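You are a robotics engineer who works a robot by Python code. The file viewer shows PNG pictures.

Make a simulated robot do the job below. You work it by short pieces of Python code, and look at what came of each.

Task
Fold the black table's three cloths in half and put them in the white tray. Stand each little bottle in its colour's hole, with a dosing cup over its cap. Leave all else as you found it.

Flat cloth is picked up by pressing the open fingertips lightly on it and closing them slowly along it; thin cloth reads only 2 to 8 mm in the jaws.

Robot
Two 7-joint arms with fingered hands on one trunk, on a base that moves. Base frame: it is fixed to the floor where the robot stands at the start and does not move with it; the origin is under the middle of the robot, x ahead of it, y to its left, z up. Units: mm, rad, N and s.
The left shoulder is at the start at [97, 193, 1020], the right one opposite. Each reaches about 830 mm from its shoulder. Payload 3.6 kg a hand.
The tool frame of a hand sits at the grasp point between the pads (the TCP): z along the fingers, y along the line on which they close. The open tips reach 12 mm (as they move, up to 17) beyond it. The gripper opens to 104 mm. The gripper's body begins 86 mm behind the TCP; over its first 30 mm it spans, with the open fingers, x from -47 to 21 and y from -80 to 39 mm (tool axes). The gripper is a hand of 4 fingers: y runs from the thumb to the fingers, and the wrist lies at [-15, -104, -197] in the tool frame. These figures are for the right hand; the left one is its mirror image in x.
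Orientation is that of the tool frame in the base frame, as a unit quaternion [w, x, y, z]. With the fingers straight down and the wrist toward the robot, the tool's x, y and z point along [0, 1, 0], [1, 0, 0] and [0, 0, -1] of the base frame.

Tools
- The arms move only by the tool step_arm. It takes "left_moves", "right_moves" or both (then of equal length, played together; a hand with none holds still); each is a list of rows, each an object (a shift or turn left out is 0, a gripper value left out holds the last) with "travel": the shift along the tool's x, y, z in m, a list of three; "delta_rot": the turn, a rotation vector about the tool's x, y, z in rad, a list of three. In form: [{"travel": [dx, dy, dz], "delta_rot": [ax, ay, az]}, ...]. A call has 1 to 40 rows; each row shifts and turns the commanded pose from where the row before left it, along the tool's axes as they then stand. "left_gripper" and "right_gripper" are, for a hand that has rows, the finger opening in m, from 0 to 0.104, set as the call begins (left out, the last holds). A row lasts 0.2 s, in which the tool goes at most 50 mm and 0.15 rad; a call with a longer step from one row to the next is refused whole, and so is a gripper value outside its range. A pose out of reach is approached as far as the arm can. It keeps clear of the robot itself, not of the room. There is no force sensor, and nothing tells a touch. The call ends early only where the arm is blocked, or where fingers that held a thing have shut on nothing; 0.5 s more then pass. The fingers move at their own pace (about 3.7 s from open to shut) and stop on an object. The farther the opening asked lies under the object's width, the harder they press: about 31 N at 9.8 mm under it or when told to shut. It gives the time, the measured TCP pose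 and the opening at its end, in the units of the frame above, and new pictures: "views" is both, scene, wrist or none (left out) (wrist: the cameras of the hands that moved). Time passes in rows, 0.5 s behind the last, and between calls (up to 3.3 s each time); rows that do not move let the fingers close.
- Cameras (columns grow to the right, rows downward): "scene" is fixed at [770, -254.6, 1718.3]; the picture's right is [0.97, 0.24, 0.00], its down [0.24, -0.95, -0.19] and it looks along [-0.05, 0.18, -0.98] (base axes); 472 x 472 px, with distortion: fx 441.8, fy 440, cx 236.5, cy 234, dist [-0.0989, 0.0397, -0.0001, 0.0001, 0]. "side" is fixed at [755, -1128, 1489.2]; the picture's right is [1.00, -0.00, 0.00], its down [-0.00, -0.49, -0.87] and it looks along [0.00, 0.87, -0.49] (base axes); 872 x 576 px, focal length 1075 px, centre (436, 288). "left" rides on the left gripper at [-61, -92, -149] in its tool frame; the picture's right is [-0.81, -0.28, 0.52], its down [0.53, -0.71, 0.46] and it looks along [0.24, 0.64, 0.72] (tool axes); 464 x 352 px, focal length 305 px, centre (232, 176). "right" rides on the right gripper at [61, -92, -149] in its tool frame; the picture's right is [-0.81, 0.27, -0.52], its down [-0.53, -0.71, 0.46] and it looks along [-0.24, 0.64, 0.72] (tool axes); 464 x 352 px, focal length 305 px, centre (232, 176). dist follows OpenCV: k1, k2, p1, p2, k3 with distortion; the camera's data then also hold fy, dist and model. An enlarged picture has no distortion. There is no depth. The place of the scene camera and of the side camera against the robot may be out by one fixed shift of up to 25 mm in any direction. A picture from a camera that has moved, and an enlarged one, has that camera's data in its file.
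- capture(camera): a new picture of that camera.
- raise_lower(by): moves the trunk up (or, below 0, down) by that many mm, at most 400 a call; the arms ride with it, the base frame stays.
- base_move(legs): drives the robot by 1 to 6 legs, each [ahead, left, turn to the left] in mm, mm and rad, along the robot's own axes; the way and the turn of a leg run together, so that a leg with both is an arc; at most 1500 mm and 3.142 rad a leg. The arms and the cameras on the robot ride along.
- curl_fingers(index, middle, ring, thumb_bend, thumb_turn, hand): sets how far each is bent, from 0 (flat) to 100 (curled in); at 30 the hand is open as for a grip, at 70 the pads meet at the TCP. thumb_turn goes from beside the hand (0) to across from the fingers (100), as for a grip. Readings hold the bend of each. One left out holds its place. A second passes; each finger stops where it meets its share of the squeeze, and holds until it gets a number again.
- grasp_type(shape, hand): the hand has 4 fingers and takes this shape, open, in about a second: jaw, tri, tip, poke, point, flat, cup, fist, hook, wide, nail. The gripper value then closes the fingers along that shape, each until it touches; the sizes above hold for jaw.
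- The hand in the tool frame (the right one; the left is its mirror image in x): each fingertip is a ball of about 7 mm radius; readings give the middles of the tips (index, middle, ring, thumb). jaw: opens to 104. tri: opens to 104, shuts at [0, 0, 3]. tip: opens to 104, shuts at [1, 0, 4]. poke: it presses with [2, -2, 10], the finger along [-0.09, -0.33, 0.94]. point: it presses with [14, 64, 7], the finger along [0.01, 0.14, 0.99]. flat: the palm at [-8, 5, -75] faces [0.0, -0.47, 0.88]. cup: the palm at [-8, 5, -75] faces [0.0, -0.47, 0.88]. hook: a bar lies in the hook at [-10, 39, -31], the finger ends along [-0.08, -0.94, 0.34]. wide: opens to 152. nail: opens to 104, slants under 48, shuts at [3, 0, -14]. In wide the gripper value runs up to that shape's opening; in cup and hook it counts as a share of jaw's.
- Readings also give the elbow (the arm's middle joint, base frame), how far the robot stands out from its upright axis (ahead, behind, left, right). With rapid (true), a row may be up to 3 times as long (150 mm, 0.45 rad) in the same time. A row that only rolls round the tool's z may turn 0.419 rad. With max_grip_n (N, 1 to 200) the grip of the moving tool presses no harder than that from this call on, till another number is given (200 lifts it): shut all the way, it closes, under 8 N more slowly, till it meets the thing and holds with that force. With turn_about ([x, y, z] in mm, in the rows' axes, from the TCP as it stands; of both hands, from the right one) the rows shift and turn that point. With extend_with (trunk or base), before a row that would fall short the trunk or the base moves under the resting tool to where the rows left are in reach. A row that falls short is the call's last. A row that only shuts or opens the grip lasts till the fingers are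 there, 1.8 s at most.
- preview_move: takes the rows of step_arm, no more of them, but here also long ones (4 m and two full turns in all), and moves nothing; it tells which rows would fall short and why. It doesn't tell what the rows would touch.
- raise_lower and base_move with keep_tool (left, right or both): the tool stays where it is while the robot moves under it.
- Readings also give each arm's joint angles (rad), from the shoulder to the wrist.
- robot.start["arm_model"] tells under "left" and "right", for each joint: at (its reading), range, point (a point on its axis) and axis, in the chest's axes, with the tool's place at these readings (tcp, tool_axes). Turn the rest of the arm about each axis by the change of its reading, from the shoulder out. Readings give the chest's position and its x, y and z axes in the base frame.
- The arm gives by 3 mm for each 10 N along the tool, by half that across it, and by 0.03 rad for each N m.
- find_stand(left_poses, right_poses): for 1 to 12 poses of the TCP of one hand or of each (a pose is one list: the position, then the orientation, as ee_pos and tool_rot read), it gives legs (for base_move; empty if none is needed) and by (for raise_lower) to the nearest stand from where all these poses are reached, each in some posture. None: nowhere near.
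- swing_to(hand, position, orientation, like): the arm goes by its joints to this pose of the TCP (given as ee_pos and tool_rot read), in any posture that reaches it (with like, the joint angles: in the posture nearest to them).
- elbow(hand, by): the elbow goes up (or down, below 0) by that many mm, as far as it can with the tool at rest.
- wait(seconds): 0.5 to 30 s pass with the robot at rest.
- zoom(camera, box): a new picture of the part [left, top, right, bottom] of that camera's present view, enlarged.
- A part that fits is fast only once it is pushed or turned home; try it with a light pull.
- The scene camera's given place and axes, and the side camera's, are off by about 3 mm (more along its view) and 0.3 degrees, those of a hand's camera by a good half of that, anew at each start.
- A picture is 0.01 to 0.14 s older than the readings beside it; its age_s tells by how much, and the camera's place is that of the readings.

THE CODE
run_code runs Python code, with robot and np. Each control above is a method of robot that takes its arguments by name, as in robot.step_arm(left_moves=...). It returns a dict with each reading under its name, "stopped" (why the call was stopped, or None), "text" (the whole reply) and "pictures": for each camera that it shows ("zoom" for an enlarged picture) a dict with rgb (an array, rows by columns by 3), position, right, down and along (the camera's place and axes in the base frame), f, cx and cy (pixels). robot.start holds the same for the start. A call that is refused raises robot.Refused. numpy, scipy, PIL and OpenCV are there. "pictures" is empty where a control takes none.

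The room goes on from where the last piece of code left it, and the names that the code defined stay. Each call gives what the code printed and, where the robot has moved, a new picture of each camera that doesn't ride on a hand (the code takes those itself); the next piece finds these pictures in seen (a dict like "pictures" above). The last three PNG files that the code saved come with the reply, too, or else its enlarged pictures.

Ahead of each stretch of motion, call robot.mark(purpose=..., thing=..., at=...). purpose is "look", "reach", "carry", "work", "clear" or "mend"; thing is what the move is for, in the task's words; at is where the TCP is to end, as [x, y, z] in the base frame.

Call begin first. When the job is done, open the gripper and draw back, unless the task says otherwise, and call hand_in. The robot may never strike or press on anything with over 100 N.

Request:
begin()

```text
The code runs in /workdir/runs/start0.
clock: 0.0
left_ee_pos: [522.3, 175.6, 898.2]
left_tool_rot: [0.0, 0.706, 0.708, -0.001]
left_opening: 103.7
left_shape: jaw
left_bend: [30.0, 30.0, 30.0, 30.0, 97.0]
left_fingertips: [[-6.4, 58.8, 2.6], [11.1, 58.5, 4.1], [27.5, 60.0, -0.8], [0.1, -58.9, 1.6]]
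left_joint angles: [1.937, 0.929, -0.967, 2.178, 1.049, -1.695, 1.054]
left_elbow: [299.0, 428.0, 980.0]
right_ee_pos: [451.9, -245.5, 995.8]
right_tool_rot: [-0.001, 0.707, 0.707, -0.001]
right_opening: 103.7
right_shape: jaw
right_bend: [30.0, 30.0, 30.0, 30.0, 97.0]
right_fingertips: [[5.4, 58.1, 2.7], [-11.0, 59.1, 4.3], [-27.9, 59.2, -0.1], [0.0, -59.1, 3.0]]
right_joint angles: [2.344, 1.232, -1.035, 2.25, -1.67, 1.709, -2.176]
right_elbow: [221.0, -479.0, 1052.0]
trunk travel left (down, up): [-248.0, 288.0]
robot x, y, heading: [-1.9, 0.1, 0.002]
stands out: [600.0, 290.0, 500.0, 550.0]
chest position: [80.5, -0.0, 1032.4]
chest axes: [[0.8, 0.0, -0.6], [0.0, 1.0, 0.0], [0.6, 0.0, 0.8]]
at 0 s; pictures: scene, side
```

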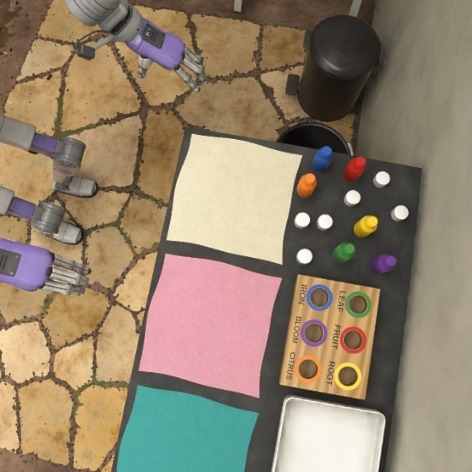

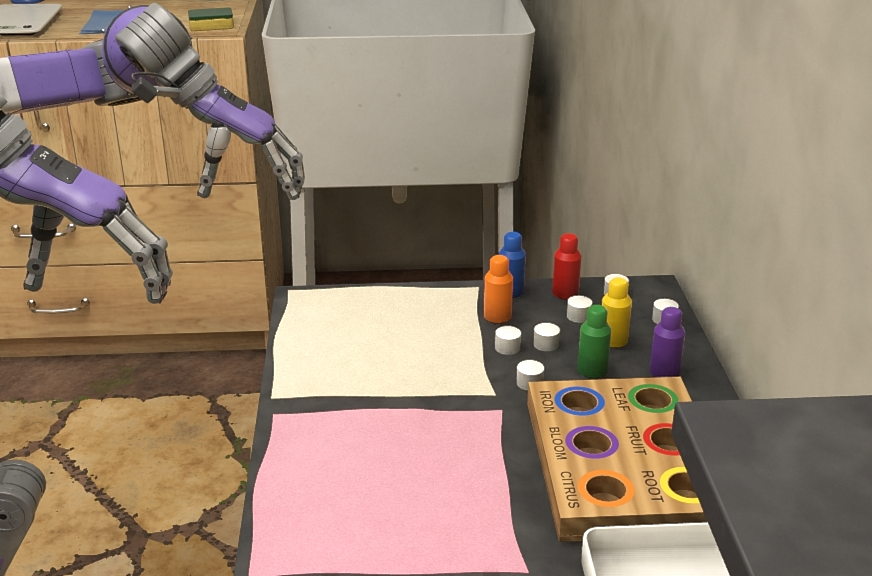

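```python
from PIL import Image
import cv2
print(robot.start.keys())
for k,p in robot.start['pictures'].items():
    print(k,{kk:(v if kk!='rgb' else v.shape) for kk,v in p.items()})
print(robot.start['arm_model'])
def save(p,n): Image.fromarray(p['rgb']).save(n)
z1=robot.zoom(camera='scene',box=[270,130,430,290])['pictures']['zoom']; save(z1,'z1.png')
print({kk:(v if kk!='rgb' else v.shape) for kk,v in z1.items()})
z2=robot.zoom(camera='side',box=[470,210,710,410])['pictures']['zoom']; save(z2,'z2.png')
print({kk:(v if kk!='rgb' else v.shape) for kk,v in z2.items()})
z3=robot.zoom(camera='scene',box=[250,260,410,420])['pictures']['zoom']; save(z3,'z3.png')
```

```text
dict_keys(['stopped', 'text', 'clock', 'left_ee_pos', 'left_tool_rot', 'left_opening', 'left_shape', 'left_bend', 'left_fingertips', 'left_joint angles', 'left_elbow', 'right_ee_pos', 'right_tool_rot', 'right_opening', 'right_shape', 'right_bend', 'right_fingertips', 'right_joint angles', 'right_elbow', 'trunk travel left (down, up)', 'robot x, y, heading', 'stands out', 'chest position', 'chest axes', 'pictures', 'arm_model'])
scene {'position': array([ 770. , -254.6, 1718.3]), 'right': array([0.9704, 0.2416, 0.    ]), 'down': array([ 0.2372, -0.9526, -0.1907]), 'along': array([-0.0461,  0.185 , -0.9816]), 'f': 441.8, 'cx': 236.5, 'cy': 234.0, 'fy': 440.0, 'dist': array([-0.0989,  0.0397, -0.0001,  0.0001,  0.    ]), 'model': 'radial', 'age_s': 0.091, 'rgb': (472, 472, 3)}
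right {'position': array([ 361.4, -183.5, 1145.3]), 'right': array([ 0.2754, -0.8107,  0.5166]), 'down': array([-0.7137, -0.5325, -0.455 ]), 'along': array([ 0.644 , -0.2435, -0.7253]), 'f': 305.0, 'cx': 232.0, 'cy': 176.0, 'age_s': 0.029, 'rgb': (352, 464, 3)}
left {'position': array([ 430.3,  114.3, 1047.4]), 'right': array([-0.2745, -0.8112, -0.5163]), 'down': array([-0.7146,  0.5313, -0.455 ]), 'along': array([ 0.6435,  0.244 , -0.7256]), 'f': 305.0, 'cx': 232.0, 'cy': 176.0, 'age_s': 0.037, 'rgb': (352, 464, 3)}
side {'position': array([  755. , -1128. ,  1489.2]), 'right': array([ 1.    , -0.0031,  0.    ]), 'down': array([-0.0015, -0.4909, -0.8712]), 'along': array([ 0.0027,  0.8712, -0.4909]), 'f': 1074.8, 'cx': 436.0, 'cy': 288.0, 'age_s': 0.068, 'rgb': (576, 872, 3)}
{'left': {'at': [1.93784, 0.92852, -0.96744, 2.17835, 1.04877, -1.69419, 1.05488], 'range': [[-1.15192, 2.96706], [-0.40143, 2.56563], [-2.56563, 2.56563], [0.03491, 2.51327], [-2.86234, 2.86234], [-2.00713, 2.00713], [-3.00197, 3.00197]], 'point': [[20.0, 124.6, 0.0], [20.0, 192.6, 0.0], [72.3, 267.6, 20.1], [206.4, 428.1, 89.4], [228.4, 359.6, 154.0], [232.2, 190.7, 253.1], [285.0, 190.7, 237.8]], 'axis': [[0.0, -1.0, 0.0], [-0.3588, 0.0, 0.9334], [-0.5591, -0.8008, -0.2149], [0.7196, -0.3399, -0.6056], [-0.019, 0.8621, -0.5064], [-0.2429, -0.4953, -0.8341], [-0.9601, 0.0002, 0.2795]], 'slides': [False, False, False, False, False, False, False], 'tcp': [433.9, 175.6, 157.7], 'tool_axes': [[-0.0004, 1.0, -0.0022], [0.8011, 0.0017, 0.5986], [0.5986, -0.0015, -0.8011]]}, 'right': {'at': [2.34468, 1.2329, -1.03515, 2.24903, -1.67045, 1.70903, -2.1773], 'range': [[-1.15192, 2.96706], [-0.40143, 2.56563], [-2.56563, 2.56563], [0.03491, 2.51327], [-2.86234, 2.86234], [-2.00713, 2.00713], [-3.00197, 3.00197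]], 'point': [[20.0, -124.6, 0.0], [20.0, -192.6, 0.0], [42.2, -280.9, 21.7], [100.5, -478.7, 99.4], [112.3, -419.9, 175.3], [117.3, -260.5, 288.9], [170.1, -260.5, 273.6]], 'axis': [[0.0, -1.0, 0.0], [0.6989, 0.0, -0.7152], [0.237, -0.9435, 0.2316], [-0.9454, -0.1691, 0.2785], [0.0254, 0.8139, 0.5805], [-0.2292, 0.57, -0.789], [0.9603, -0.0001, -0.2791]], 'slides': [False, False, False, False, False, False, False], 'tcp': [319.1, -245.5, 193.6], 'tool_axes': [[0.0001, 1.0, 0.0], [0.8008, -0.0001, 0.5989], [0.5989, -0.0001, -0.8008]]}}
{'position': array([ 770. , -254.6, 1718.3]), 'right': array([0.9704, 0.2416, 0.    ]), 'down': array([ 0.2372, -0.9526, -0.1907]), 'along': array([-0.0461,  0.185 , -0.9816]), 'f': 1267.9, 'cx': -96.4, 'cy': 306.9, 'age_s': 0.091, 'rgb': (472, 472, 3)}
{'position': array([  755. , -1128. ,  1489.2]), 'right': array([ 1.    , -0.0031,  0.    ]), 'down': array([-0.0015, -0.4909, -0.8712]), 'along': array([ 0.0027,  0.8712, -0.4909]), 'f': 3095.5, 'cx': -7.5, 'cy': 224.6, 'age_s': 0.068, 'rgb': (576, 872, 3)}
at 0 s; pictures: z1.png, z2.png, z3.png
```

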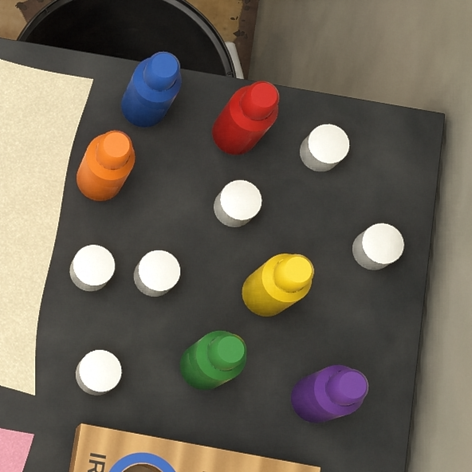

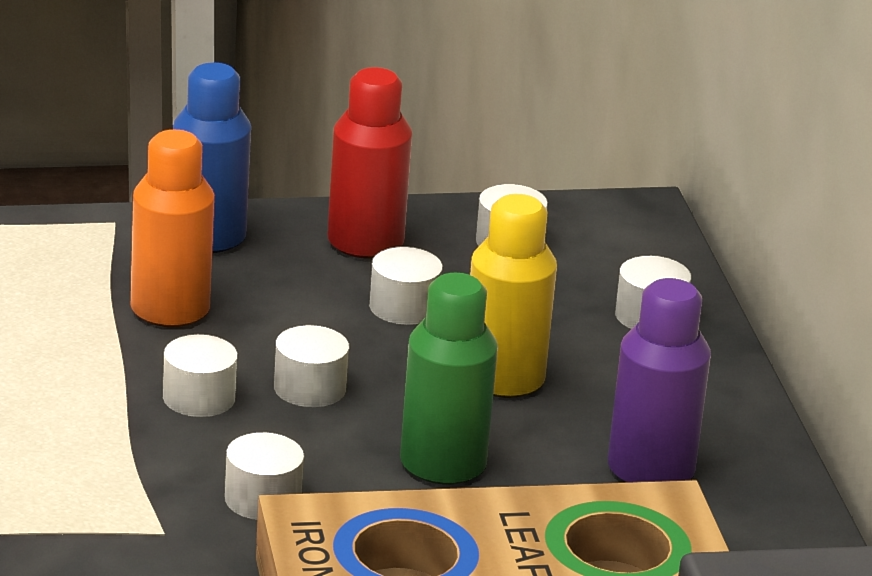

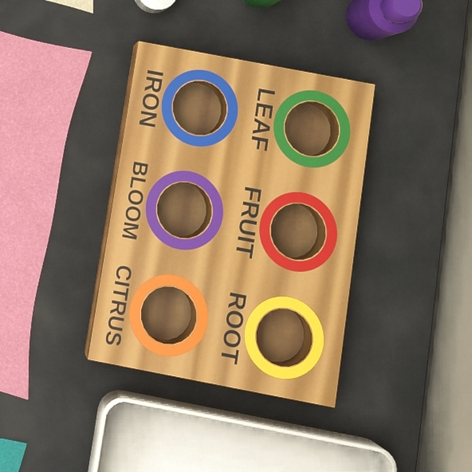

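```python
pl=robot.capture(camera='left')['pictures']['left']; pr=robot.capture(camera='right')['pictures']['right']
Image.fromarray(np.hstack([pl['rgb'],pr['rgb']])).resize((1856,704),Image.LANCZOS).save('a.png')
z=robot.zoom(camera='scene',box=[100,100,472,472])['pictures']['zoom']; Image.fromarray(z['rgb']).resize((944,944),Image.LANCZOS).save('b.png')
z=robot.zoom(camera='side',box=[460,330,872,576])['pictures']['zoom']; save(z,'c.png')
```

```text
at 0 s; pictures: a.png, b.png, c.png
```

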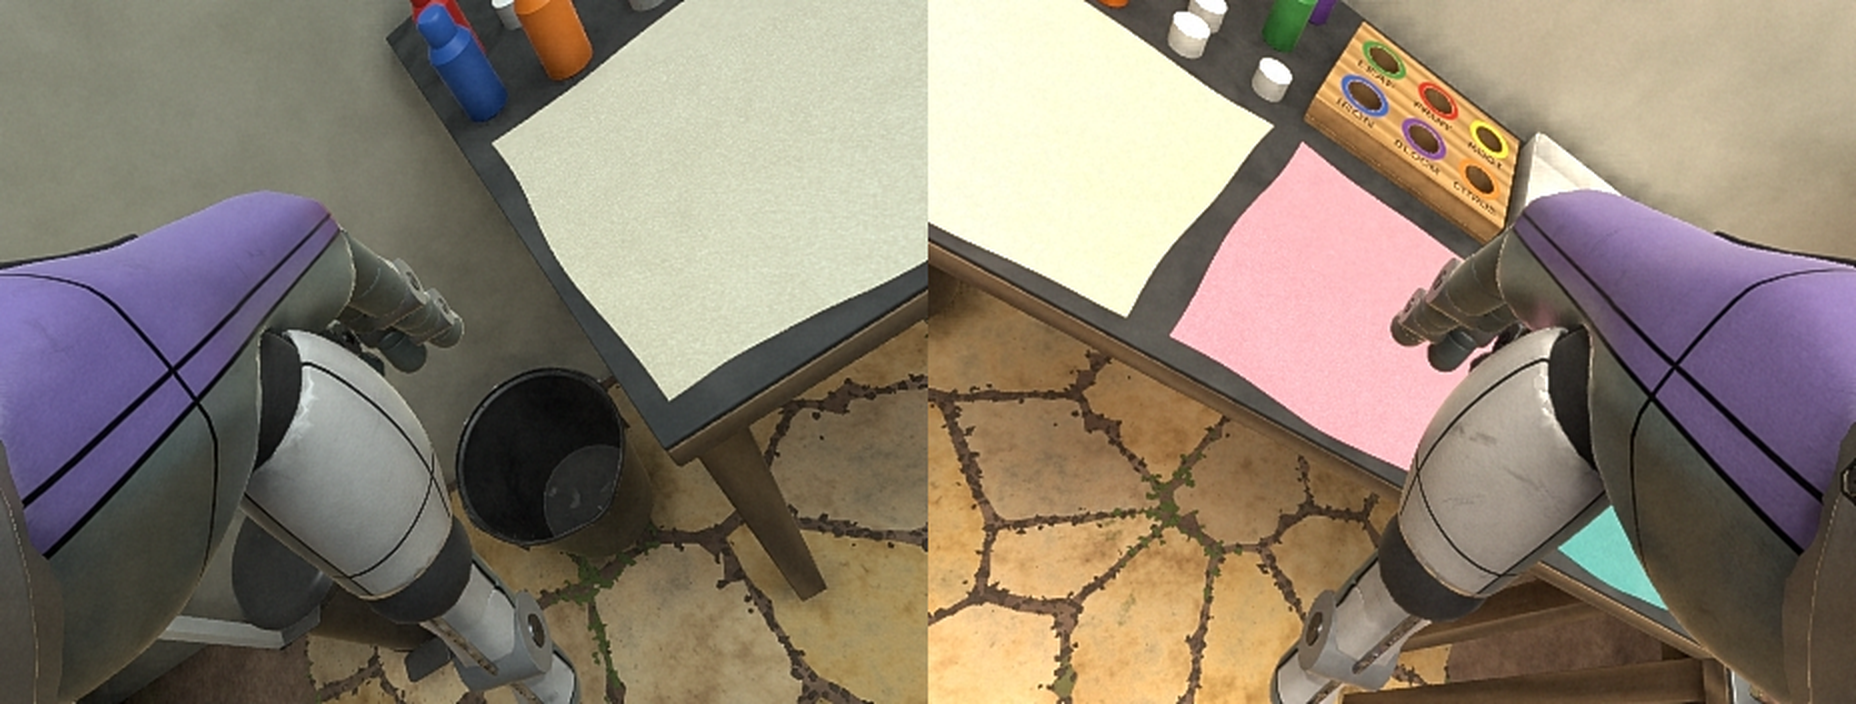

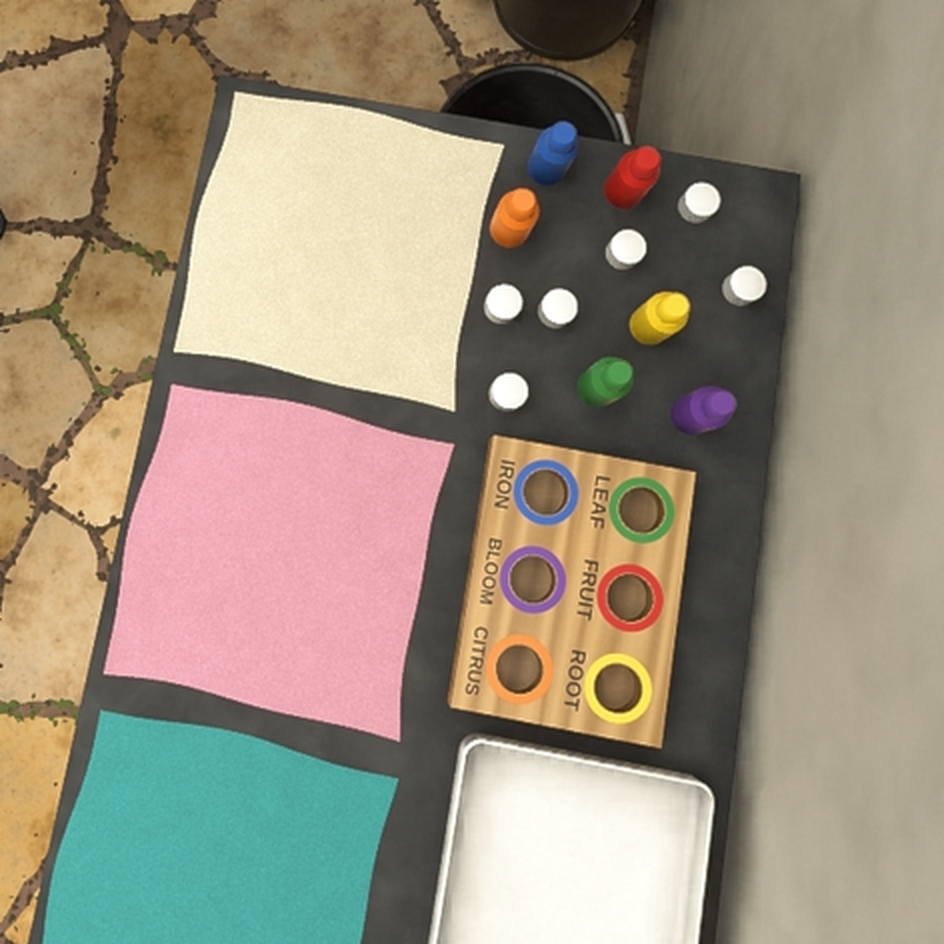

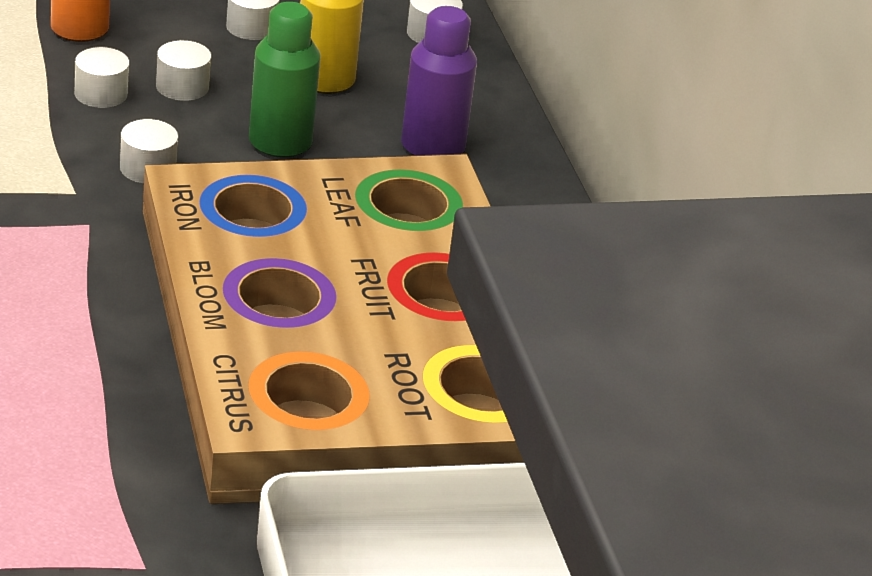

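```python
from scipy.spatial.transform import Rotation as Rot
def ray(p,u,v):
    fx=p['f']; fy=p.get('fy',fx)
    if 'dist' in p:
        K=np.array([[fx,0,p['cx']],[0,fy,p['cy']],[0,0,1.]])
        x,y=cv2.undistortPoints(np.array([[[u,v]]],float),K,np.array(p['dist'],float))[0,0]
    else: x,y=(u-p['cx'])/fx,(v-p['cy'])/fy
    d=x*np.array(p['right'])+y*np.array(p['down'])+np.array(p['along'])
    return np.array(p['position'],float),d/np.linalg.norm(d)
def onz(p,u,v,z):
    o,d=ray(p,u,v); return o+d*(z-o[2])/d[2]
def proj(p,P):
    q=np.array(P,float)-p['position']; c=np.stack([q@p['right'],q@p['down'],q@p['along']],-1)
    x=c[...,0]/c[...,2]; y=c[...,1]/c[...,2]
    if 'dist' in p:
        k1,k2,p1,p2,k3=p['dist']; r2=x*x+y*y; s=1+k1*r2+k2*r2*r2
        x,y=x*s+2*p1*x*y+p2*(r2+2*x*x),y*s+p1*(r2+2*y*y)+2*p2*x*y
    return np.stack([x*p['f']+p['cx'],y*p.get('fy',p['f'])+p['cy']],-1)
def tri(rays):
    A=np.zeros((3,3));b=np.zeros(3)
    for o,d in rays:
        M=np.eye(3)-np.outer(d,d);A+=M;b+=M@o
    P=np.linalg.solve(A,b)
    return P,[round(float(np.linalg.norm(np.cross(P-o,d))),1) for o,d in rays]
np.set_printoptions(precision=1,suppress=True)
S0=robot.start['pictures']['scene']; D0=robot.start['pictures']['side']
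zb=robot.zoom(camera='scene',box=[100,100,472,472])['pictures']['zoom']
def zb_(u,v): return ray(zb,(u+.5)/2-.5,(v+.5)/2-.5)
def L_(u,v): return ray(pl,(u+.5)/2-.5,(v+.5)/2-.5)
def R_(u,v): return ray(pr,(u-928+.5)/2-.5,(v+.5)/2-.5)
print('cream near-left', tri([zb_(234,92),ray(D0,288,290)]), tri([zb_(234,92),L_(669,401)]), tri([ray(D0,288,290),L_(669,401)]))
print('cream far-left', tri([zb_(504,145),ray(D0,479,287)]), tri([zb_(504,145),L_(493,144)]), tri([ray(D0,479,287),L_(493,144)]))
print('cream near-right', tri([zb_(174,351),ray(D0,272,398)]), tri([zb_(174,351),R_(1129,317)]), tri([ray(D0,272,398),R_(1129,317)]))
print('cream far-right', tri([zb_(455,411),ray(D0,494,395)]), tri([zb_(455,411),R_(1274,126)]), tri([ray(D0,494,395),R_(1274,126)]))
print('pink near-left', tri([zb_(172,384),ray(D0,273,414)]), tri([zb_(172,384),R_(1171,335)]))
print('pink far-left', tri([zb_(454,444),ray(D0,502,410)]), tri([zb_(454,444),R_(1303,142)]))
print('pink far-right', tri([zb_(400,741),ray(D0,528,572)]))
```

```text
cream near-left (array([564.9, 124.2, 780.2]), [4.1, 4.1]) (array([569.7, 119.9, 786. ]), [1.9, 1.9]) (array([564.7, 117.1, 787. ]), [3.2, 3.2])
cream far-left (array([821.2, 134.2, 779.6]), [4.3, 4.3]) (array([824.3, 128.9, 782. ]), [4.0, 4.0]) (array([816.5, 125. , 784.8]), [0.2, 0.2])
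cream near-right (array([ 576.9, -126.9,  781.5]), [4.8, 4.8]) (array([ 582.6, -128.5,  785.5]), [1.2, 1.2]) (array([ 576.2, -132.5,  789.5]), [3.8, 3.8])
cream far-right (array([ 830.4, -118.4,  780.2]), [6.0, 6.0]) (array([ 836.5, -120. ,  780.8]), [1.4, 1.4]) (array([ 825.2, -124. ,  786.5]), [2.5, 2.5])
pink near-left (array([ 582.3, -155.8,  780.2]), [5.4, 5.4]) (array([ 588.4, -156.4,  783.5]), [0.5, 0.5])
pink far-left (array([ 837. , -146.9,  779.8]), [5.1, 5.1]) (array([ 842. , -148.6,  781.3]), [1.4, 1.4])
pink far-right (array([ 847.5, -398.7,  780.1]), [6.0, 6.0])
at 0 s; pictures: 009_zoom.png
```

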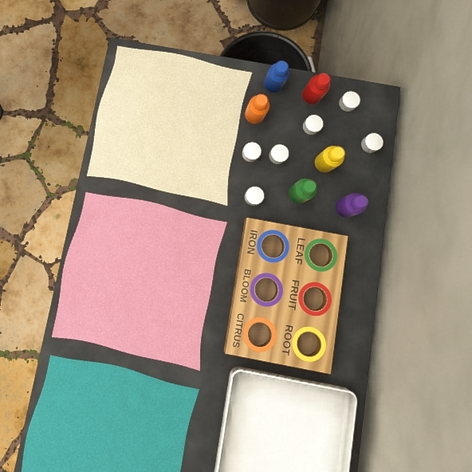

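```python
def Z(cam,box,n=None,scale=1):
    p=robot.zoom(camera=cam,box=box)['pictures']['zoom']
    if n:
        im=Image.fromarray(p['rgb'])
        if scale!=1: im=im.resize((int(im.width*scale),int(im.height*scale)),Image.LANCZOS)
        im.save(n)
    return p
zr1=Z('right',[90,0,340,140],'a.png',2)
zl1=Z('left',[180,0,360,110],'b.png',2)
zr2=Z('right',[180,220,464,352],'c.png',2)
for p in (zr1,zl1,zr2): print(p['rgb'].shape,p['f'],p['cx'],p['cy'])
```

```text
(352, 464, 3) 566.1 263.6 326.7
(352, 464, 3) 786.3 134.0 453.7
(352, 464, 3) 498.3 85.0 64.5
at 0 s; pictures: a.png, b.png, c.png
```

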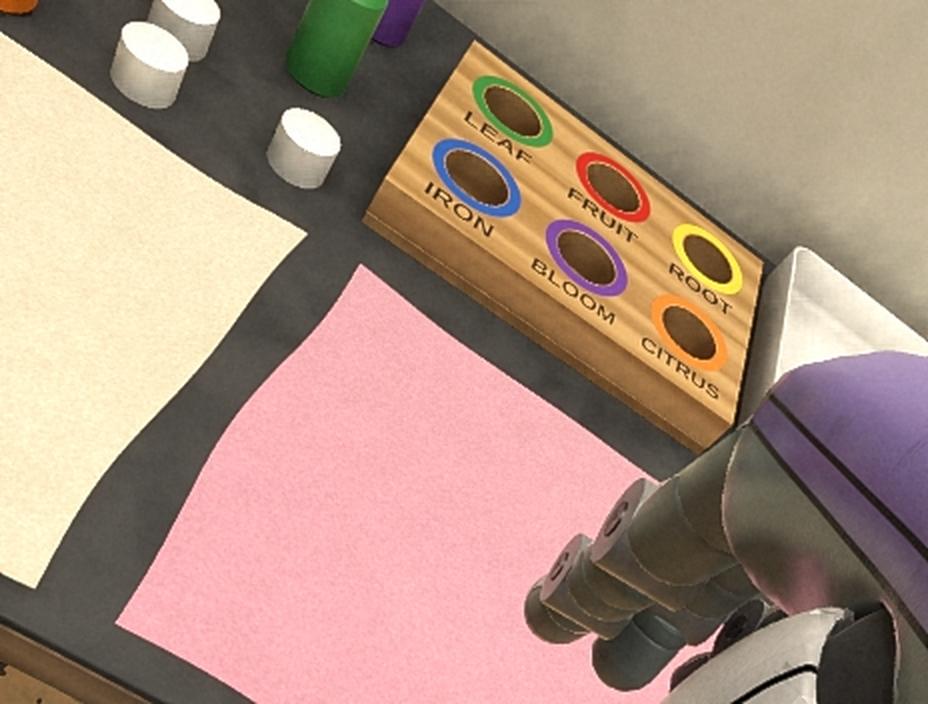

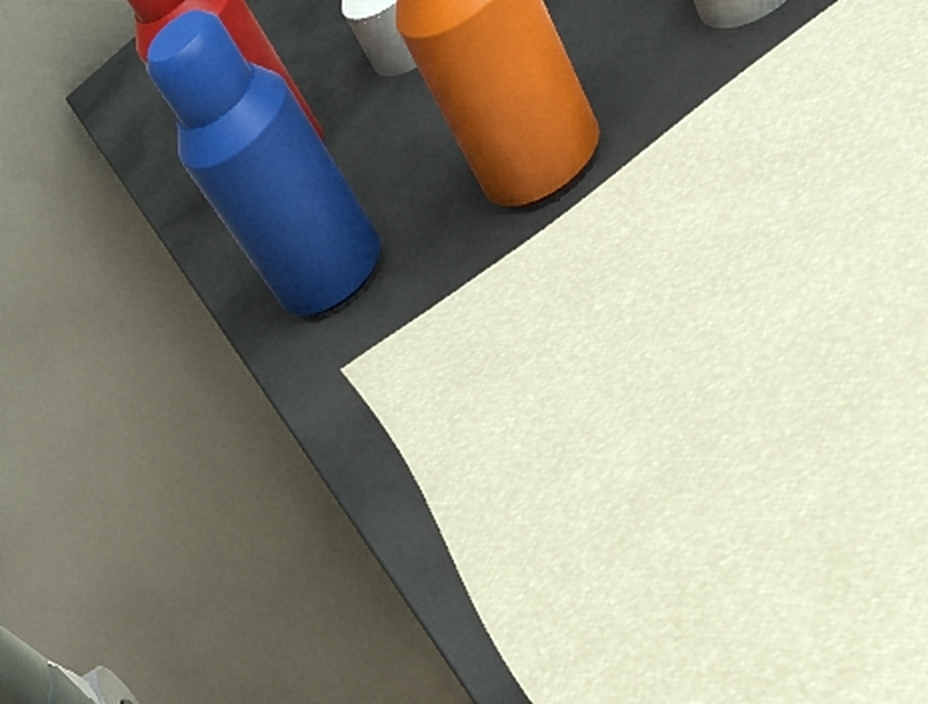

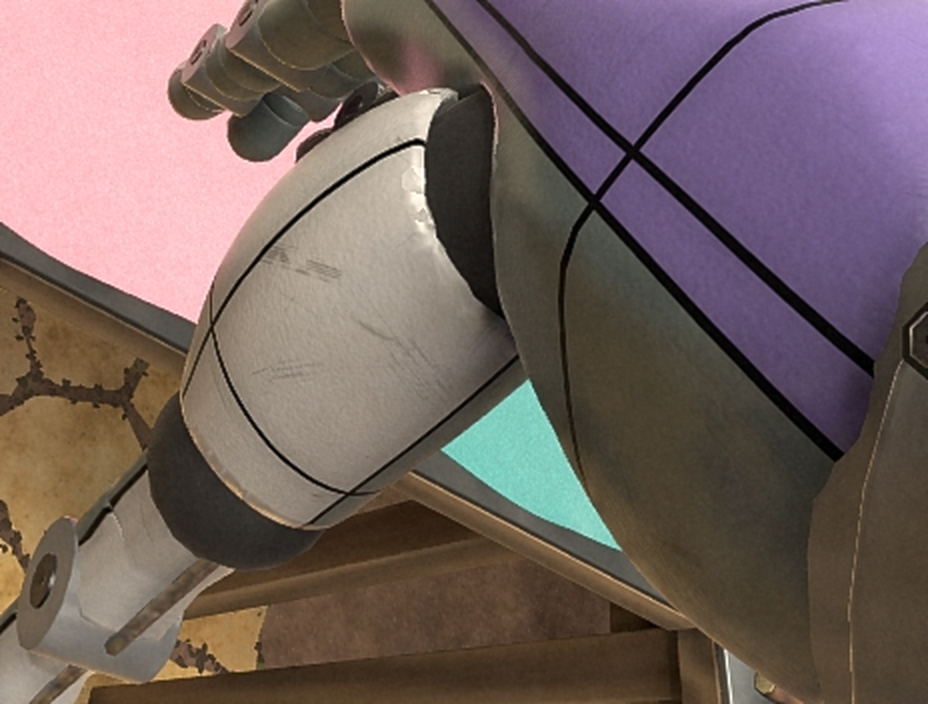

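```python
import os,glob
base={'scene':S0,'side':D0,'left':pl,'right':pr}
def zoom_at(cam,P,half=None,ref=None):
    ref=ref or base[cam]
    u,v=proj(ref,P); H,W=ref['rgb'].shape[:2]
    hw=W/12 if half is None else half; hh=hw*H/W
    u=min(max(u,hw),W-hw); v=min(max(v,hh),H-hh)
    return robot.zoom(camera=cam,box=[int(round(u-hw)),int(round(v-hh)),int(round(u+hw)),int(round(v+hh))])['pictures']['zoom']
corn={'cNL':[568,121,783],'cFL':[821,129,783],'cNR':[580,-128,783],'cFR':[832,-120,783],'pNL':[586,-156,783],'pFL':[839,-148,783],'pFR':[850,-400,783],'pNR':[596,-407,783],'tNL':[600,-440,783],'tFL':[855,-430,783]}
vis={'scene':list(corn),'side':['cNL','cFL','cNR','cFR','pNL','pFL','pFR','pNR'],'left':['cNL','cFL'],'right':['cNR','cFR','pNL','pFL']}
obs=[];tiles=[]
for cam in vis:
    for n in vis[cam]:
        p=zoom_at(cam,corn[n]); g=cv2.GaussianBlur(p['rgb'].max(2).astype(np.float32),(0,0),1.0)
        u,v=proj(p,corn[n])
        m=(g>125).astype(np.uint8)
        # corner = extreme point of the bright area along the outward diagonal
        cen={'c':[700,0,783],'p':[717,-278,783],'t':[730,-560,783]}[n[0]]
        c2=proj(p,np.array(corn[n])*0.9+0.1*np.array(cen))
        nl,lab=cv2.connectedComponents(m)
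        ci=lab[int(np.clip(c2[1],0,m.shape[0]-1)),int(np.clip(c2[0],0,m.shape[1]-1))]
        ys,xs=np.nonzero(lab==ci); d=np.array([u,v])-c2; d/=np.linalg.norm(d)
        k=(xs-u)**2+(ys-v)**2<90**2; xs,ys=xs[k],ys[k]
        i=np.argmax(xs*d[0]+ys*d[1]); q=np.array([[[xs[i],ys[i]]]],np.float32)
        q=cv2.cornerSubPix(g,q,(9,9),(-1,-1),(3,40,0.01))[0,0]
        obs.append((cam,n,p,q))
        im=p['rgb'].copy(); im=cv2.copyMakeBorder(im,60,60,60,60,0); x,y=int(round(q[0]))+60,int(round(q[1]))+60
        t=cv2.resize(im[y-40:y+40,x-40:x+40],(160,160)); cv2.circle(t,(81,81),2,(255,0,0),-1); cv2.putText(t,cam+n,(2,12),0,0.45,(255,255,0)); tiles.append(t)
tiles+= [np.zeros_like(tiles[0])]*(-len(tiles)%6)
Image.fromarray(np.vstack([np.hstack(tiles[i:i+6]) for i in range(0,len(tiles),6)])).save('a.png')
```

```text
at 0 s; pictures: a.png
```

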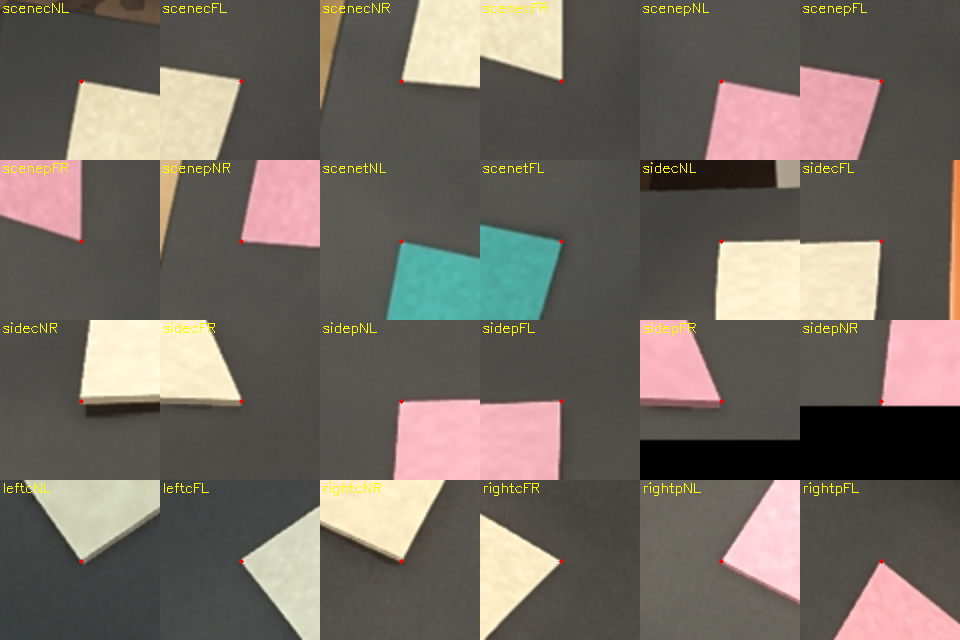

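```python
obs=[o for o in obs if not(o[0]=='side' and o[1]=='pNR')]
z3=Z('scene',[250,260,410,420])
ringpx={'blue':(200,108),'green':(312,129),'purple':(184,210),'red':(298,231),'orange':(169,315),'yellow':(284,337)}
ring0={k:onz(z3,*v,815) for k,v in ringpx.items()}
def edge_pts(p,pts_in,pts_out,feat,n=40):
    """strongest change of feat between the inner and outer pixel of each probe"""
    out=[]
    for a,b in zip(pts_in,pts_out):
        t=np.linspace(0,1,n); xy=a[None]+(b-a)[None]*t[:,None]
        if xy.min()<1 or xy[:,0].max()>feat.shape[1]-2 or xy[:,1].max()>feat.shape[0]-2: continue
        s=cv2.remap(feat,xy[:,0].astype(np.float32)[None],xy[:,1].astype(np.float32)[None],cv2.INTER_LINEAR)[0].astype(float)
        gr=np.abs(np.diff(s,axis=0)); gr=gr if gr.ndim==1 else np.linalg.norm(gr,axis=1)
        gr=np.convolve(gr,[1,2,3,2,1],'same'); i=np.argmax(gr); lo,hi=max(i-3,0),min(i+4,len(gr))
        ii=(np.arange(lo,hi)*gr[lo:hi]).sum()/gr[lo:hi].sum()
        out.append(a+(b-a)*(ii+.5)/(n-1))
    return np.array(out)
from scipy.optimize import least_squares
def fit_circle(Q):
    c=Q[:,:2].mean(0); r=np.linalg.norm(Q[:,:2]-c,axis=1).mean()
    s=least_squares(lambda x:np.linalg.norm(Q[:,:2]-x[:2],axis=1)-x[2],[*c,r],loss='cauchy',f_scale=0.25)
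    return s.x,np.median(np.abs(s.fun))
def circle_on(p,c,z,r0,r1,feat=None,it=2,ang=None):
    th=np.linspace(0,2*np.pi,72,endpoint=False) if ang is None else ang
    U=np.stack([np.cos(th),np.sin(th),0*th],1); c=np.array([c[0],c[1],z],float)
    feat=cv2.GaussianBlur(p['rgb'].astype(np.float32),(0,0),0.8) if feat is None else feat
    for _ in range(it):
        E=edge_pts(p,proj(p,c+U*r0),proj(p,c+U*r1),feat)
        Q=np.array([onz(p,*e,z) for e in E]); x,res=fit_circle(Q); c=np.array([x[0],x[1],z])
    return c,x[2],res,E
hue={'blue':(100,120),'green':(45,75),'purple':(125,150),'red':(172,5),'orange':None,'yellow':(24,34)}
tiles=[]
for cam in ('scene','side','right'):
    for k in ring0:
        if k=='orange' or (cam=='side' and k in('red','yellow','green')): continue
        p=zoom_at(cam,ring0[k],half=None if cam!='side' else 73)
        hsv=cv2.cvtColor(p['rgb'],cv2.COLOR_RGB2HSV); a,b=hue[k]; h=hsv[...,0]
        m=(((h>=a)&(h<=b)) if a<b else ((h>=a)|(h<=b)))&(hsv[...,1]>70)&(hsv[...,2]>90)
        cs,_=cv2.findContours(m.astype(np.uint8),cv2.RETR_EXTERNAL,cv2.CHAIN_APPROX_NONE)
        u=proj(p,ring0[k]); cs=[c for c in cs if len(c)>150]; c=min(cs,key=lambda c:np.linalg.norm(c[:,0].mean(0)-u))[:,0]
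        Q=np.array([onz(p,*e,815) for e in c[::3].astype(float)]); x,res=fit_circle(Q)
        cc,r,res,E=circle_on(p,x,815,x[2]-3,x[2]+3)
        print(cam,k,cc,round(r,2),round(res,2)); obs.append((cam,'r_'+k,p,proj(p,cc)))
```

```text
scene blue [ 923.4 -172.   815. ] 27.21 0.03
scene green [1003.9 -167.   815. ] 27.24 0.03
scene purple [ 927.7 -244.3  815. ] 27.23 0.03
scene red [1008.2 -239.5  815. ] 27.23 0.02
scene yellow [1012.4 -311.6  815. ] 27.21 0.02
side blue [ 912.5 -179.2  815. ] 27.08 0.04
side purple [ 916.6 -251.3  815. ] 27.12 0.01
right blue [ 914.2 -174.1  815. ] 26.62 0.04
right green [ 993.1 -169.7  815. ] 26.59 0.06
right purple [ 918.1 -244.9  815. ] 26.63 0.03
right red [ 996.8 -240.6  815. ] 26.56 0.05
right yellow [1000.4 -311.3  815. ] 26.66 0.07
at 0 s; pictures: 047_zoom.png, 048_zoom.png, 049_zoom.png
```

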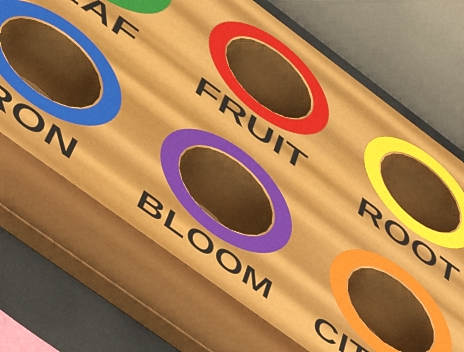

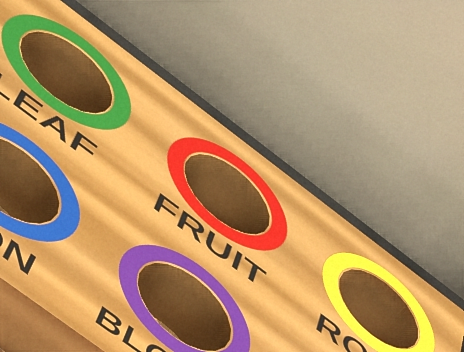

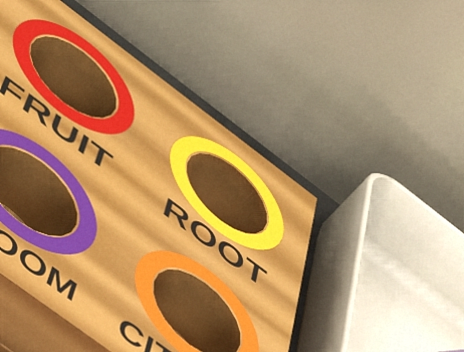

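```python
def corr(p,dp,dr):
    q=dict(p); R=Rot.from_rotvec(dr).as_matrix()
    q['position']=np.array(p['position'])+dp
    for k in('right','down','along'): q[k]=R@np.array(p[k])
    return q
def camR(p): return np.stack([p['right'],p['down'],p['along']],1)
def apply(cam,p,C):
    dp,dr=C[cam]
    if cam in('left','right'): R=camR(p); dp,dr=R@dp,R@dr
    q=corr(p,dp,dr); q['cx']=p['cx']-.5; q['cy']=p['cy']-.5
    return q
cams=['scene','side','left','right']
def BA(obs,verbose=True):
    names=sorted({o[1] for o in obs}); P0=[]
    for n in names:
        rs=[ray(o[2],*o[3]) for o in obs if o[1]==n]
        P0.append(tri(rs)[0] if len(rs)>1 else onz([o for o in obs if o[1]==n][0][2],*[o for o in obs if o[1]==n][0][3],783))
    def un(x):
        sh=x[:3]; C={}
        for i,c in enumerate(cams):
            C[c]=(x[3+6*i:6+6*i]+(sh if i<2 else 0),x[6+6*i:9+6*i]/1000)
        return C,dict(zip(names,x[29:].reshape(-1,3))),x[27],x[28]
    def f(x):
        C,P,zc,zr=un(x); r=list(x[:3]/12)
        for i,c in enumerate(cams):
            r+=list(x[3+6*i:6+6*i]/(2.5 if i<2 else 1.3))+list(x[6+6*i:9+6*i]/(4 if i<2 else 2.3))
        for cam,n,p,q in obs:
            pp=apply(cam,p,C); d=np.linalg.norm(P[n]-pp['position'])
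            r+=list((proj(pp,P[n])-q)*d/pp['f']/(0.2 if n.startswith('r_') else 0.5))
        for n in names:
            if n.startswith('r_'): r.append((P[n][2]-zr)/0.1)
            elif n in corn: r.append((P[n][2]-zc)/0.7)
        return np.array(r)
    s=least_squares(f,np.r_[np.zeros(27),783,812,np.ravel(P0)],loss='soft_l1',f_scale=2)
    C,P,zc,zr=un(s.x); cov=np.linalg.pinv(s.jac.T@s.jac); sd=np.sqrt(np.diag(cov))
    if verbose:
        print('cost',s.cost,'shift',s.x[:3],'zc',zc,sd[27],'zr',zr,sd[28])
        for c in cams: print(c,C[c][0],C[c][1]*1000)
        for i,n in enumerate(names): print(n,P[n],sd[29+3*i:32+3*i])
    return C,P,zc,zr
C,PT,zc,zr=BA(obs)
```

```text
cost 6.152341152910934 shift [ 5.1  2.7 -7.7] zc 779.7851271634969 2.0684214311875433 zr 809.3751996012335 1.918675859428676
scene [ 3.3  1.5 -7.9] [-4.2  4.9 -4.8]
side [ 7.2  4.  -7.8] [ 1.5 -2.  -1.4]
left [-1.2 -0.3  0.7] [-0.2 -1.1 -0.1]
right [ 0.5  1.4 -0.3] [-0.2  0.9 -1.2]
cFL [826.1 127.1 779.9] [2.3 1.6 2.1]
cFR [ 835.8 -123.2  779.8] [2.3 1.4 2.1]
cNL [573.  119.6 779.6] [1.5 1.4 2.2]
cNR [ 582.8 -130.1  780.3] [1.5 1.3 2.1]
pFL [ 841.3 -151.3  779.9] [2.3 1.5 2.1]
pFR [ 851.  -401.3  779.6] [2.3 2.  2.1]
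pNL [ 588.5 -158.4  779.5] [1.5 1.3 2.1]
pNR [ 598.4 -408.1  779.8] [1.8 2.  2.2]
r_blue [ 922.3 -175.4  809.4] [2.5 1.5 1.9]
r_green [1002.4 -171.   809.4] [2.8 1.6 1.9]
r_purple [ 926.3 -247.5  809.4] [2.5 1.7 1.9]
r_red [1006.4 -243.1  809.4] [2.8 1.7 1.9]
r_yellow [1010.3 -315.   809.4] [2.8 1.9 1.9]
tFL [ 856.7 -429.7  779.8] [2.4 2.1 2.2]
tNL [ 604.2 -436.2  779.8] [1.8 2.1 2.2]
at 0 s; pictures: none, as the robot has not moved
```

```python
A=lambda cam,p: apply(cam,p,C)
zs=Z('scene',[255,370,410,472],'a.png',2)
zt=Z('side',[490,290,610,400],'b.png',1)
zu=Z('side',[560,260,700,390],'c.png',1)
S=A('scene',zb)
h=lambda u,v:((u+.5)/2-.5,(v+.5)/2-.5)
print('table', onz(S,*h(219,77),778),onz(S,*h(800,174),778),onz(S,*h(31,943),778),onz(S,*h(716,943),778))
print('rack', onz(S,*h(493,436),809),onz(S,*h(696,472),809),onz(S,*h(662,747),809),onz(S,*h(452,706),809))
S1=A('scene',z1); D1=A('side',z2)
tops={'blue':((166,66),(214,71)),'red':((262,96),(376,76)),'orange':((116,145),(175,139)),'yellow':((295,269),(518,204)),'green':((230,348),(457,284)),'purple':((351,384),(671,289))}
for k,(a,b) in tops.items(): print(k,tri([ray(S1,*a),ray(D1,*b)]))
cups={'A':((93,265),(200,353)),'B':((158,270),(312,343)),'C':((99,370),(264,452)),'D':((239,200),(406,264)),'E':((327,144),(513,199)),'F':((381,243),(655,274))}
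for k,(a,b) in cups.items(): print(k,tri([ray(S1,*a),ray(D1,*b)]))
```

```text
table [554.8 130.4 778. ] [1094.7  163.4  778. ] [ 599.6 -621.7  778. ] [1132.2 -490.7  778. ]
rack [ 870.1 -140.3  809. ] [1041.2 -129.6  809. ] [1053.5 -351.2  809. ] [ 884.  -360.5  809. ]
blue (array([868.6, 113.8, 864.7]), [0.6, 0.6])
red (array([939.3, 107.6, 865.1]), [0.4, 0.4])
orange (array([847. ,  48.8, 864.5]), [0.0, 0.0])
yellow (array([984.5,  -8.9, 864.4]), [0.7, 0.7])
green (array([951.3, -72.8, 863.9]), [0.1, 0.1])
purple (array([1034.6,  -77.8,  864.5]), [0.2, 0.2])
A (array([855.3, -22.5, 801. ]), [0.1, 0.1])
B (array([902.6, -15. , 801.2]), [0.4, 0.4])
C (array([875.9, -97.5, 801.2]), [0.2, 0.2])
D (array([950.2,  51.2, 801.2]), [0.4, 0.4])
E (array([1005.7,  108.9,  801.9]), [0.5, 0.5])
F (array([1058.1,   43.9,  800.3]), [0.5, 0.5])
at 0 s; pictures: a.png, b.png, c.png
```

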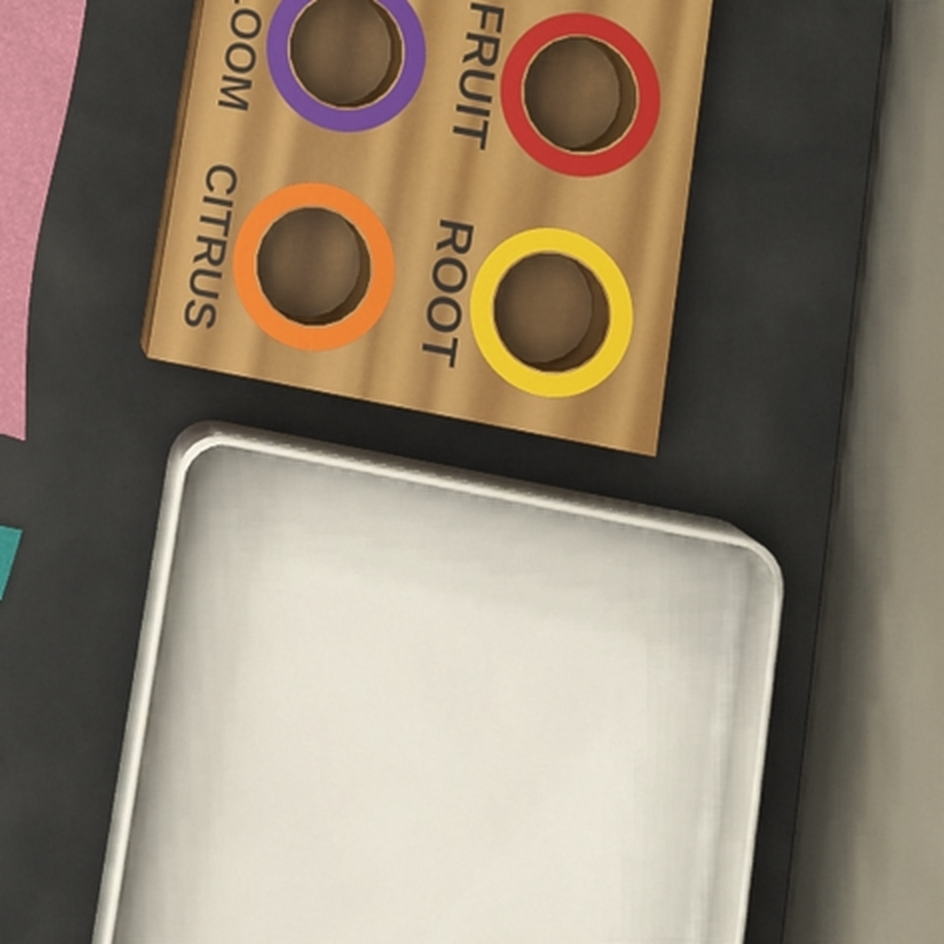

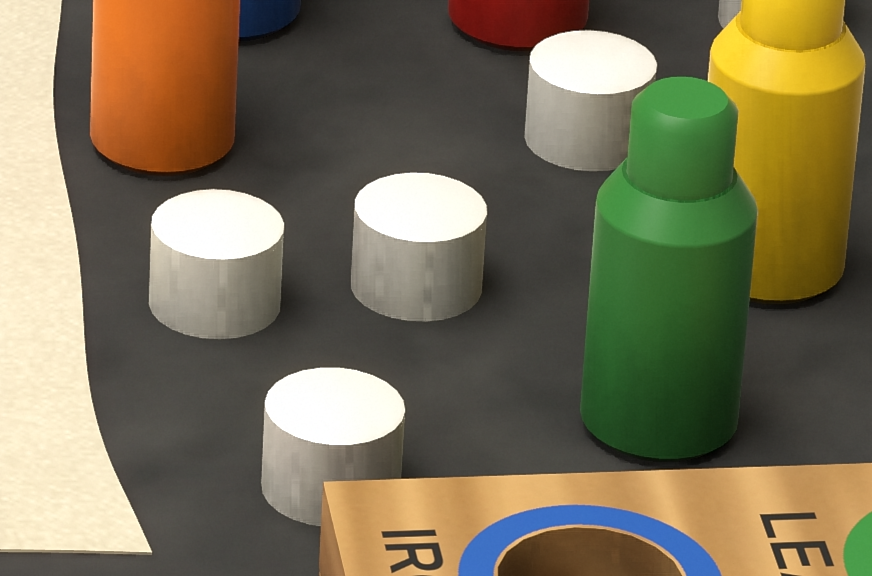

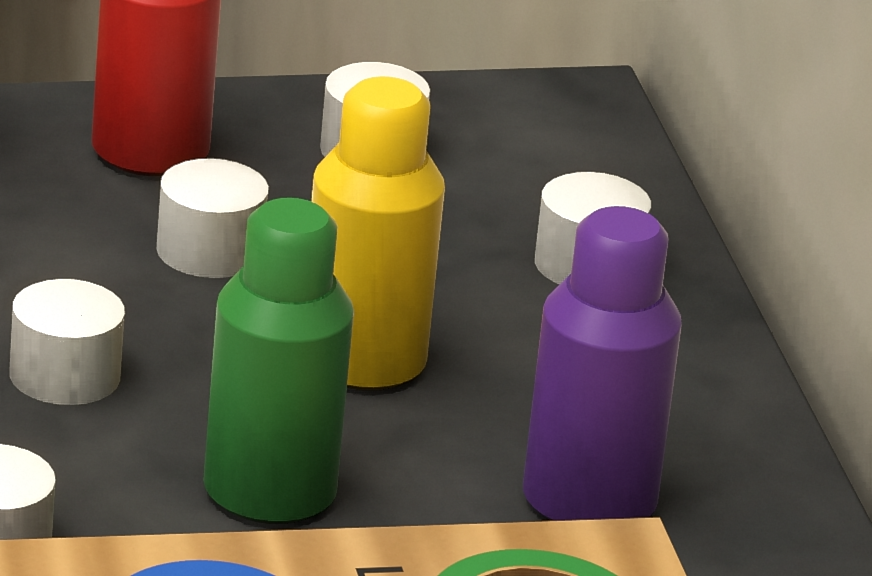

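```python
Zs=A('scene',zs)
zc_=Z('side',[460,330,872,576]); Dc=A('side',zc_)
# tray rim: near-left corner arc and the left wall's top line
for z in (805,815,825,835):
    print(z,'scene',onz(Zs,*h(190,446),z),onz(Zs,*h(450,483),z),'side',onz(Dc,267,481,z),onz(Dc,420,469,z))
TH=np.radians(3.3)
def Rdown(yaw=TH,tilt=0.0):
    # tilt>0: fingers point away from the wrist side (forward)
    R0=np.array([[0,1,0],[1,0,0],[0,0,-1.]])
    return Rot.from_euler('z',yaw).as_matrix()@Rot.from_euler('y',-tilt).as_matrix()@R0
def quat(R): q=Rot.from_matrix(R).as_quat(); return [float(q[3]),float(q[0]),float(q[1]),float(q[2])]
def pose(p,R): return [float(x) for x in p]+quat(R)
def fs(L=None,R=None):
    kw={}
    if L: kw['left_poses']=L
    if R: kw['right_poses']=R
    r=robot.find_stand(**kw); return r['text']
Rd=Rdown()
print(fs([pose([700,95,790],Rd),pose([700,95,960],Rd)],[pose([710,-95,790],Rd),pose([710,-95,960],Rd)]))
print(fs([pose([1040,-440,800],Rd),pose([960,-440,960],Rd)],[pose([1050,-630,800],Rd),pose([970,-630,960],Rd)]))
print(fs([pose([1040,-440,800],Rd),pose([960,-440,960],Rd),pose([730,-460,790],Rd)],[pose([1050,-630,800],Rd),pose([970,-630,960],Rd),pose([740,-650,790],Rd)]))
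print(fs([pose([1058,44,795],Rd),pose([1010,-315,900],Rd),pose([868,113,850],Rd),pose([1006,109,795],Rd)]))
```

```text
805 scene [ 903.1 -386.   805. ] [ 989.4 -376.9  805. ] side [ 904.7 -375.1  805. ] [ 972.4 -367.6  805. ]
815 scene [ 901.7 -384.5  815. ] [ 987.  -375.5  815. ] side [ 902.6 -386.2  815. ] [ 969.3 -378.8  815. ]
825 scene [ 900.2 -383.1  825. ] [ 984.6 -374.1  825. ] side [ 900.5 -397.2  825. ] [ 966.2 -390.   825. ]
835 scene [ 898.8 -381.6  835. ] [ 982.3 -372.8  835. ] side [ 898.4 -408.3  835. ] [ 963.  -401.2  835. ]
legs: [[75.0, 0.0, 0.0]]
by: 0.0
legs: [[450.0, -375.0, 0.0]]
by: 0.0
legs: [[450.0, -225.0, 0.0], [0.0, 0.0, -0.262]]
by: -100.0
legs: [[450.0, -225.0, 0.0]]
by: 0.0
at 0 s; pictures: scene, side, 053_zoom.png
```

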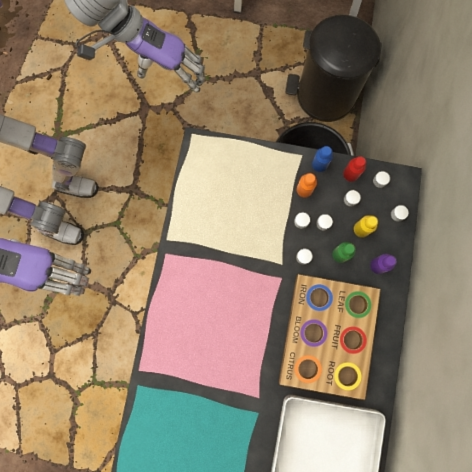

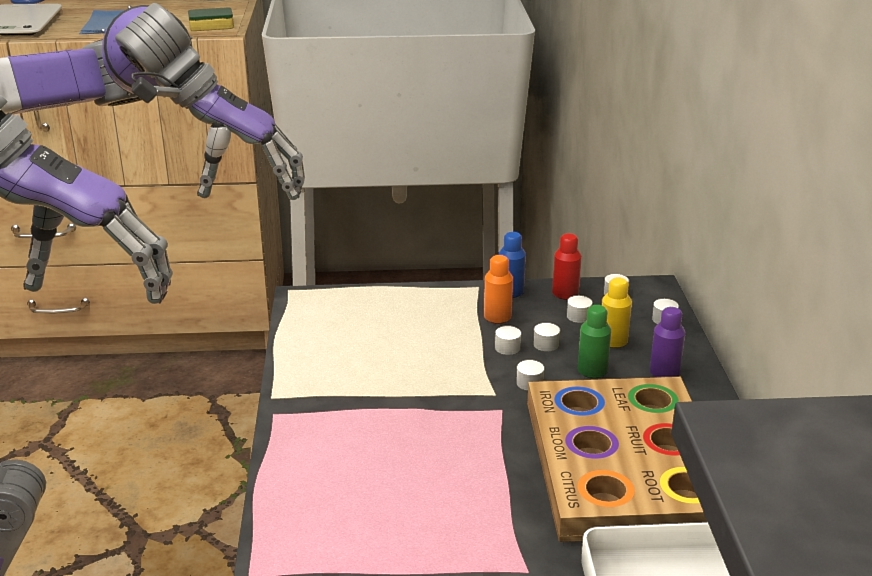

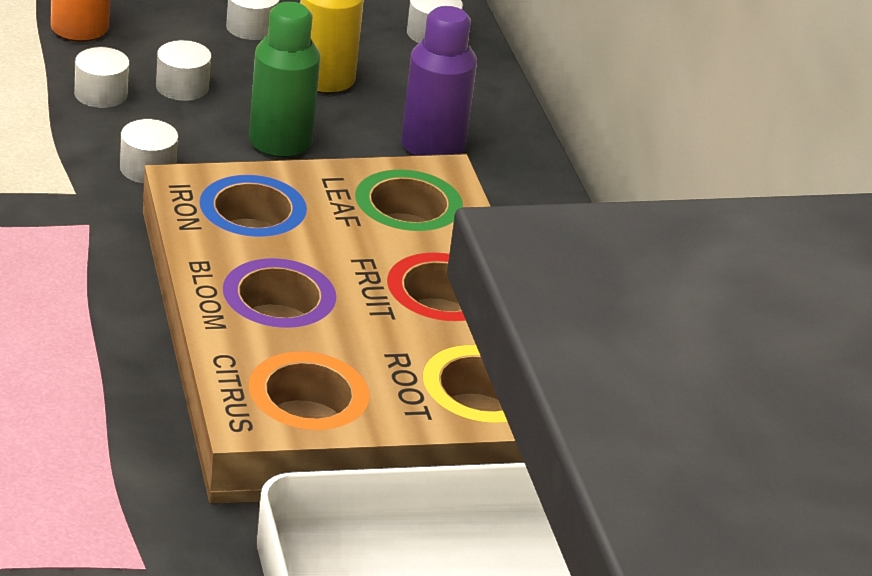

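```python
za=Z('scene',[0,90,200,290],'a.png',2)
zb2=Z('side',[0,330,330,576],'b.png',1)
zl2=Z('left',[270,160,464,352],'c.png',2)
print(tri([ray(A('scene',S0),47,217),ray(A('side',D0),15,495)]),tri([ray(A('scene',S0),68,152),ray(A('side',D0),15,495)]))
```

```text
(array([ 257.1, -127.3,  643. ]), [11.5, 11.5]) (array([146.8, 108.7, 440.7]), [4.2, 4.2])
at 0 s; pictures: a.png, b.png, c.png
```

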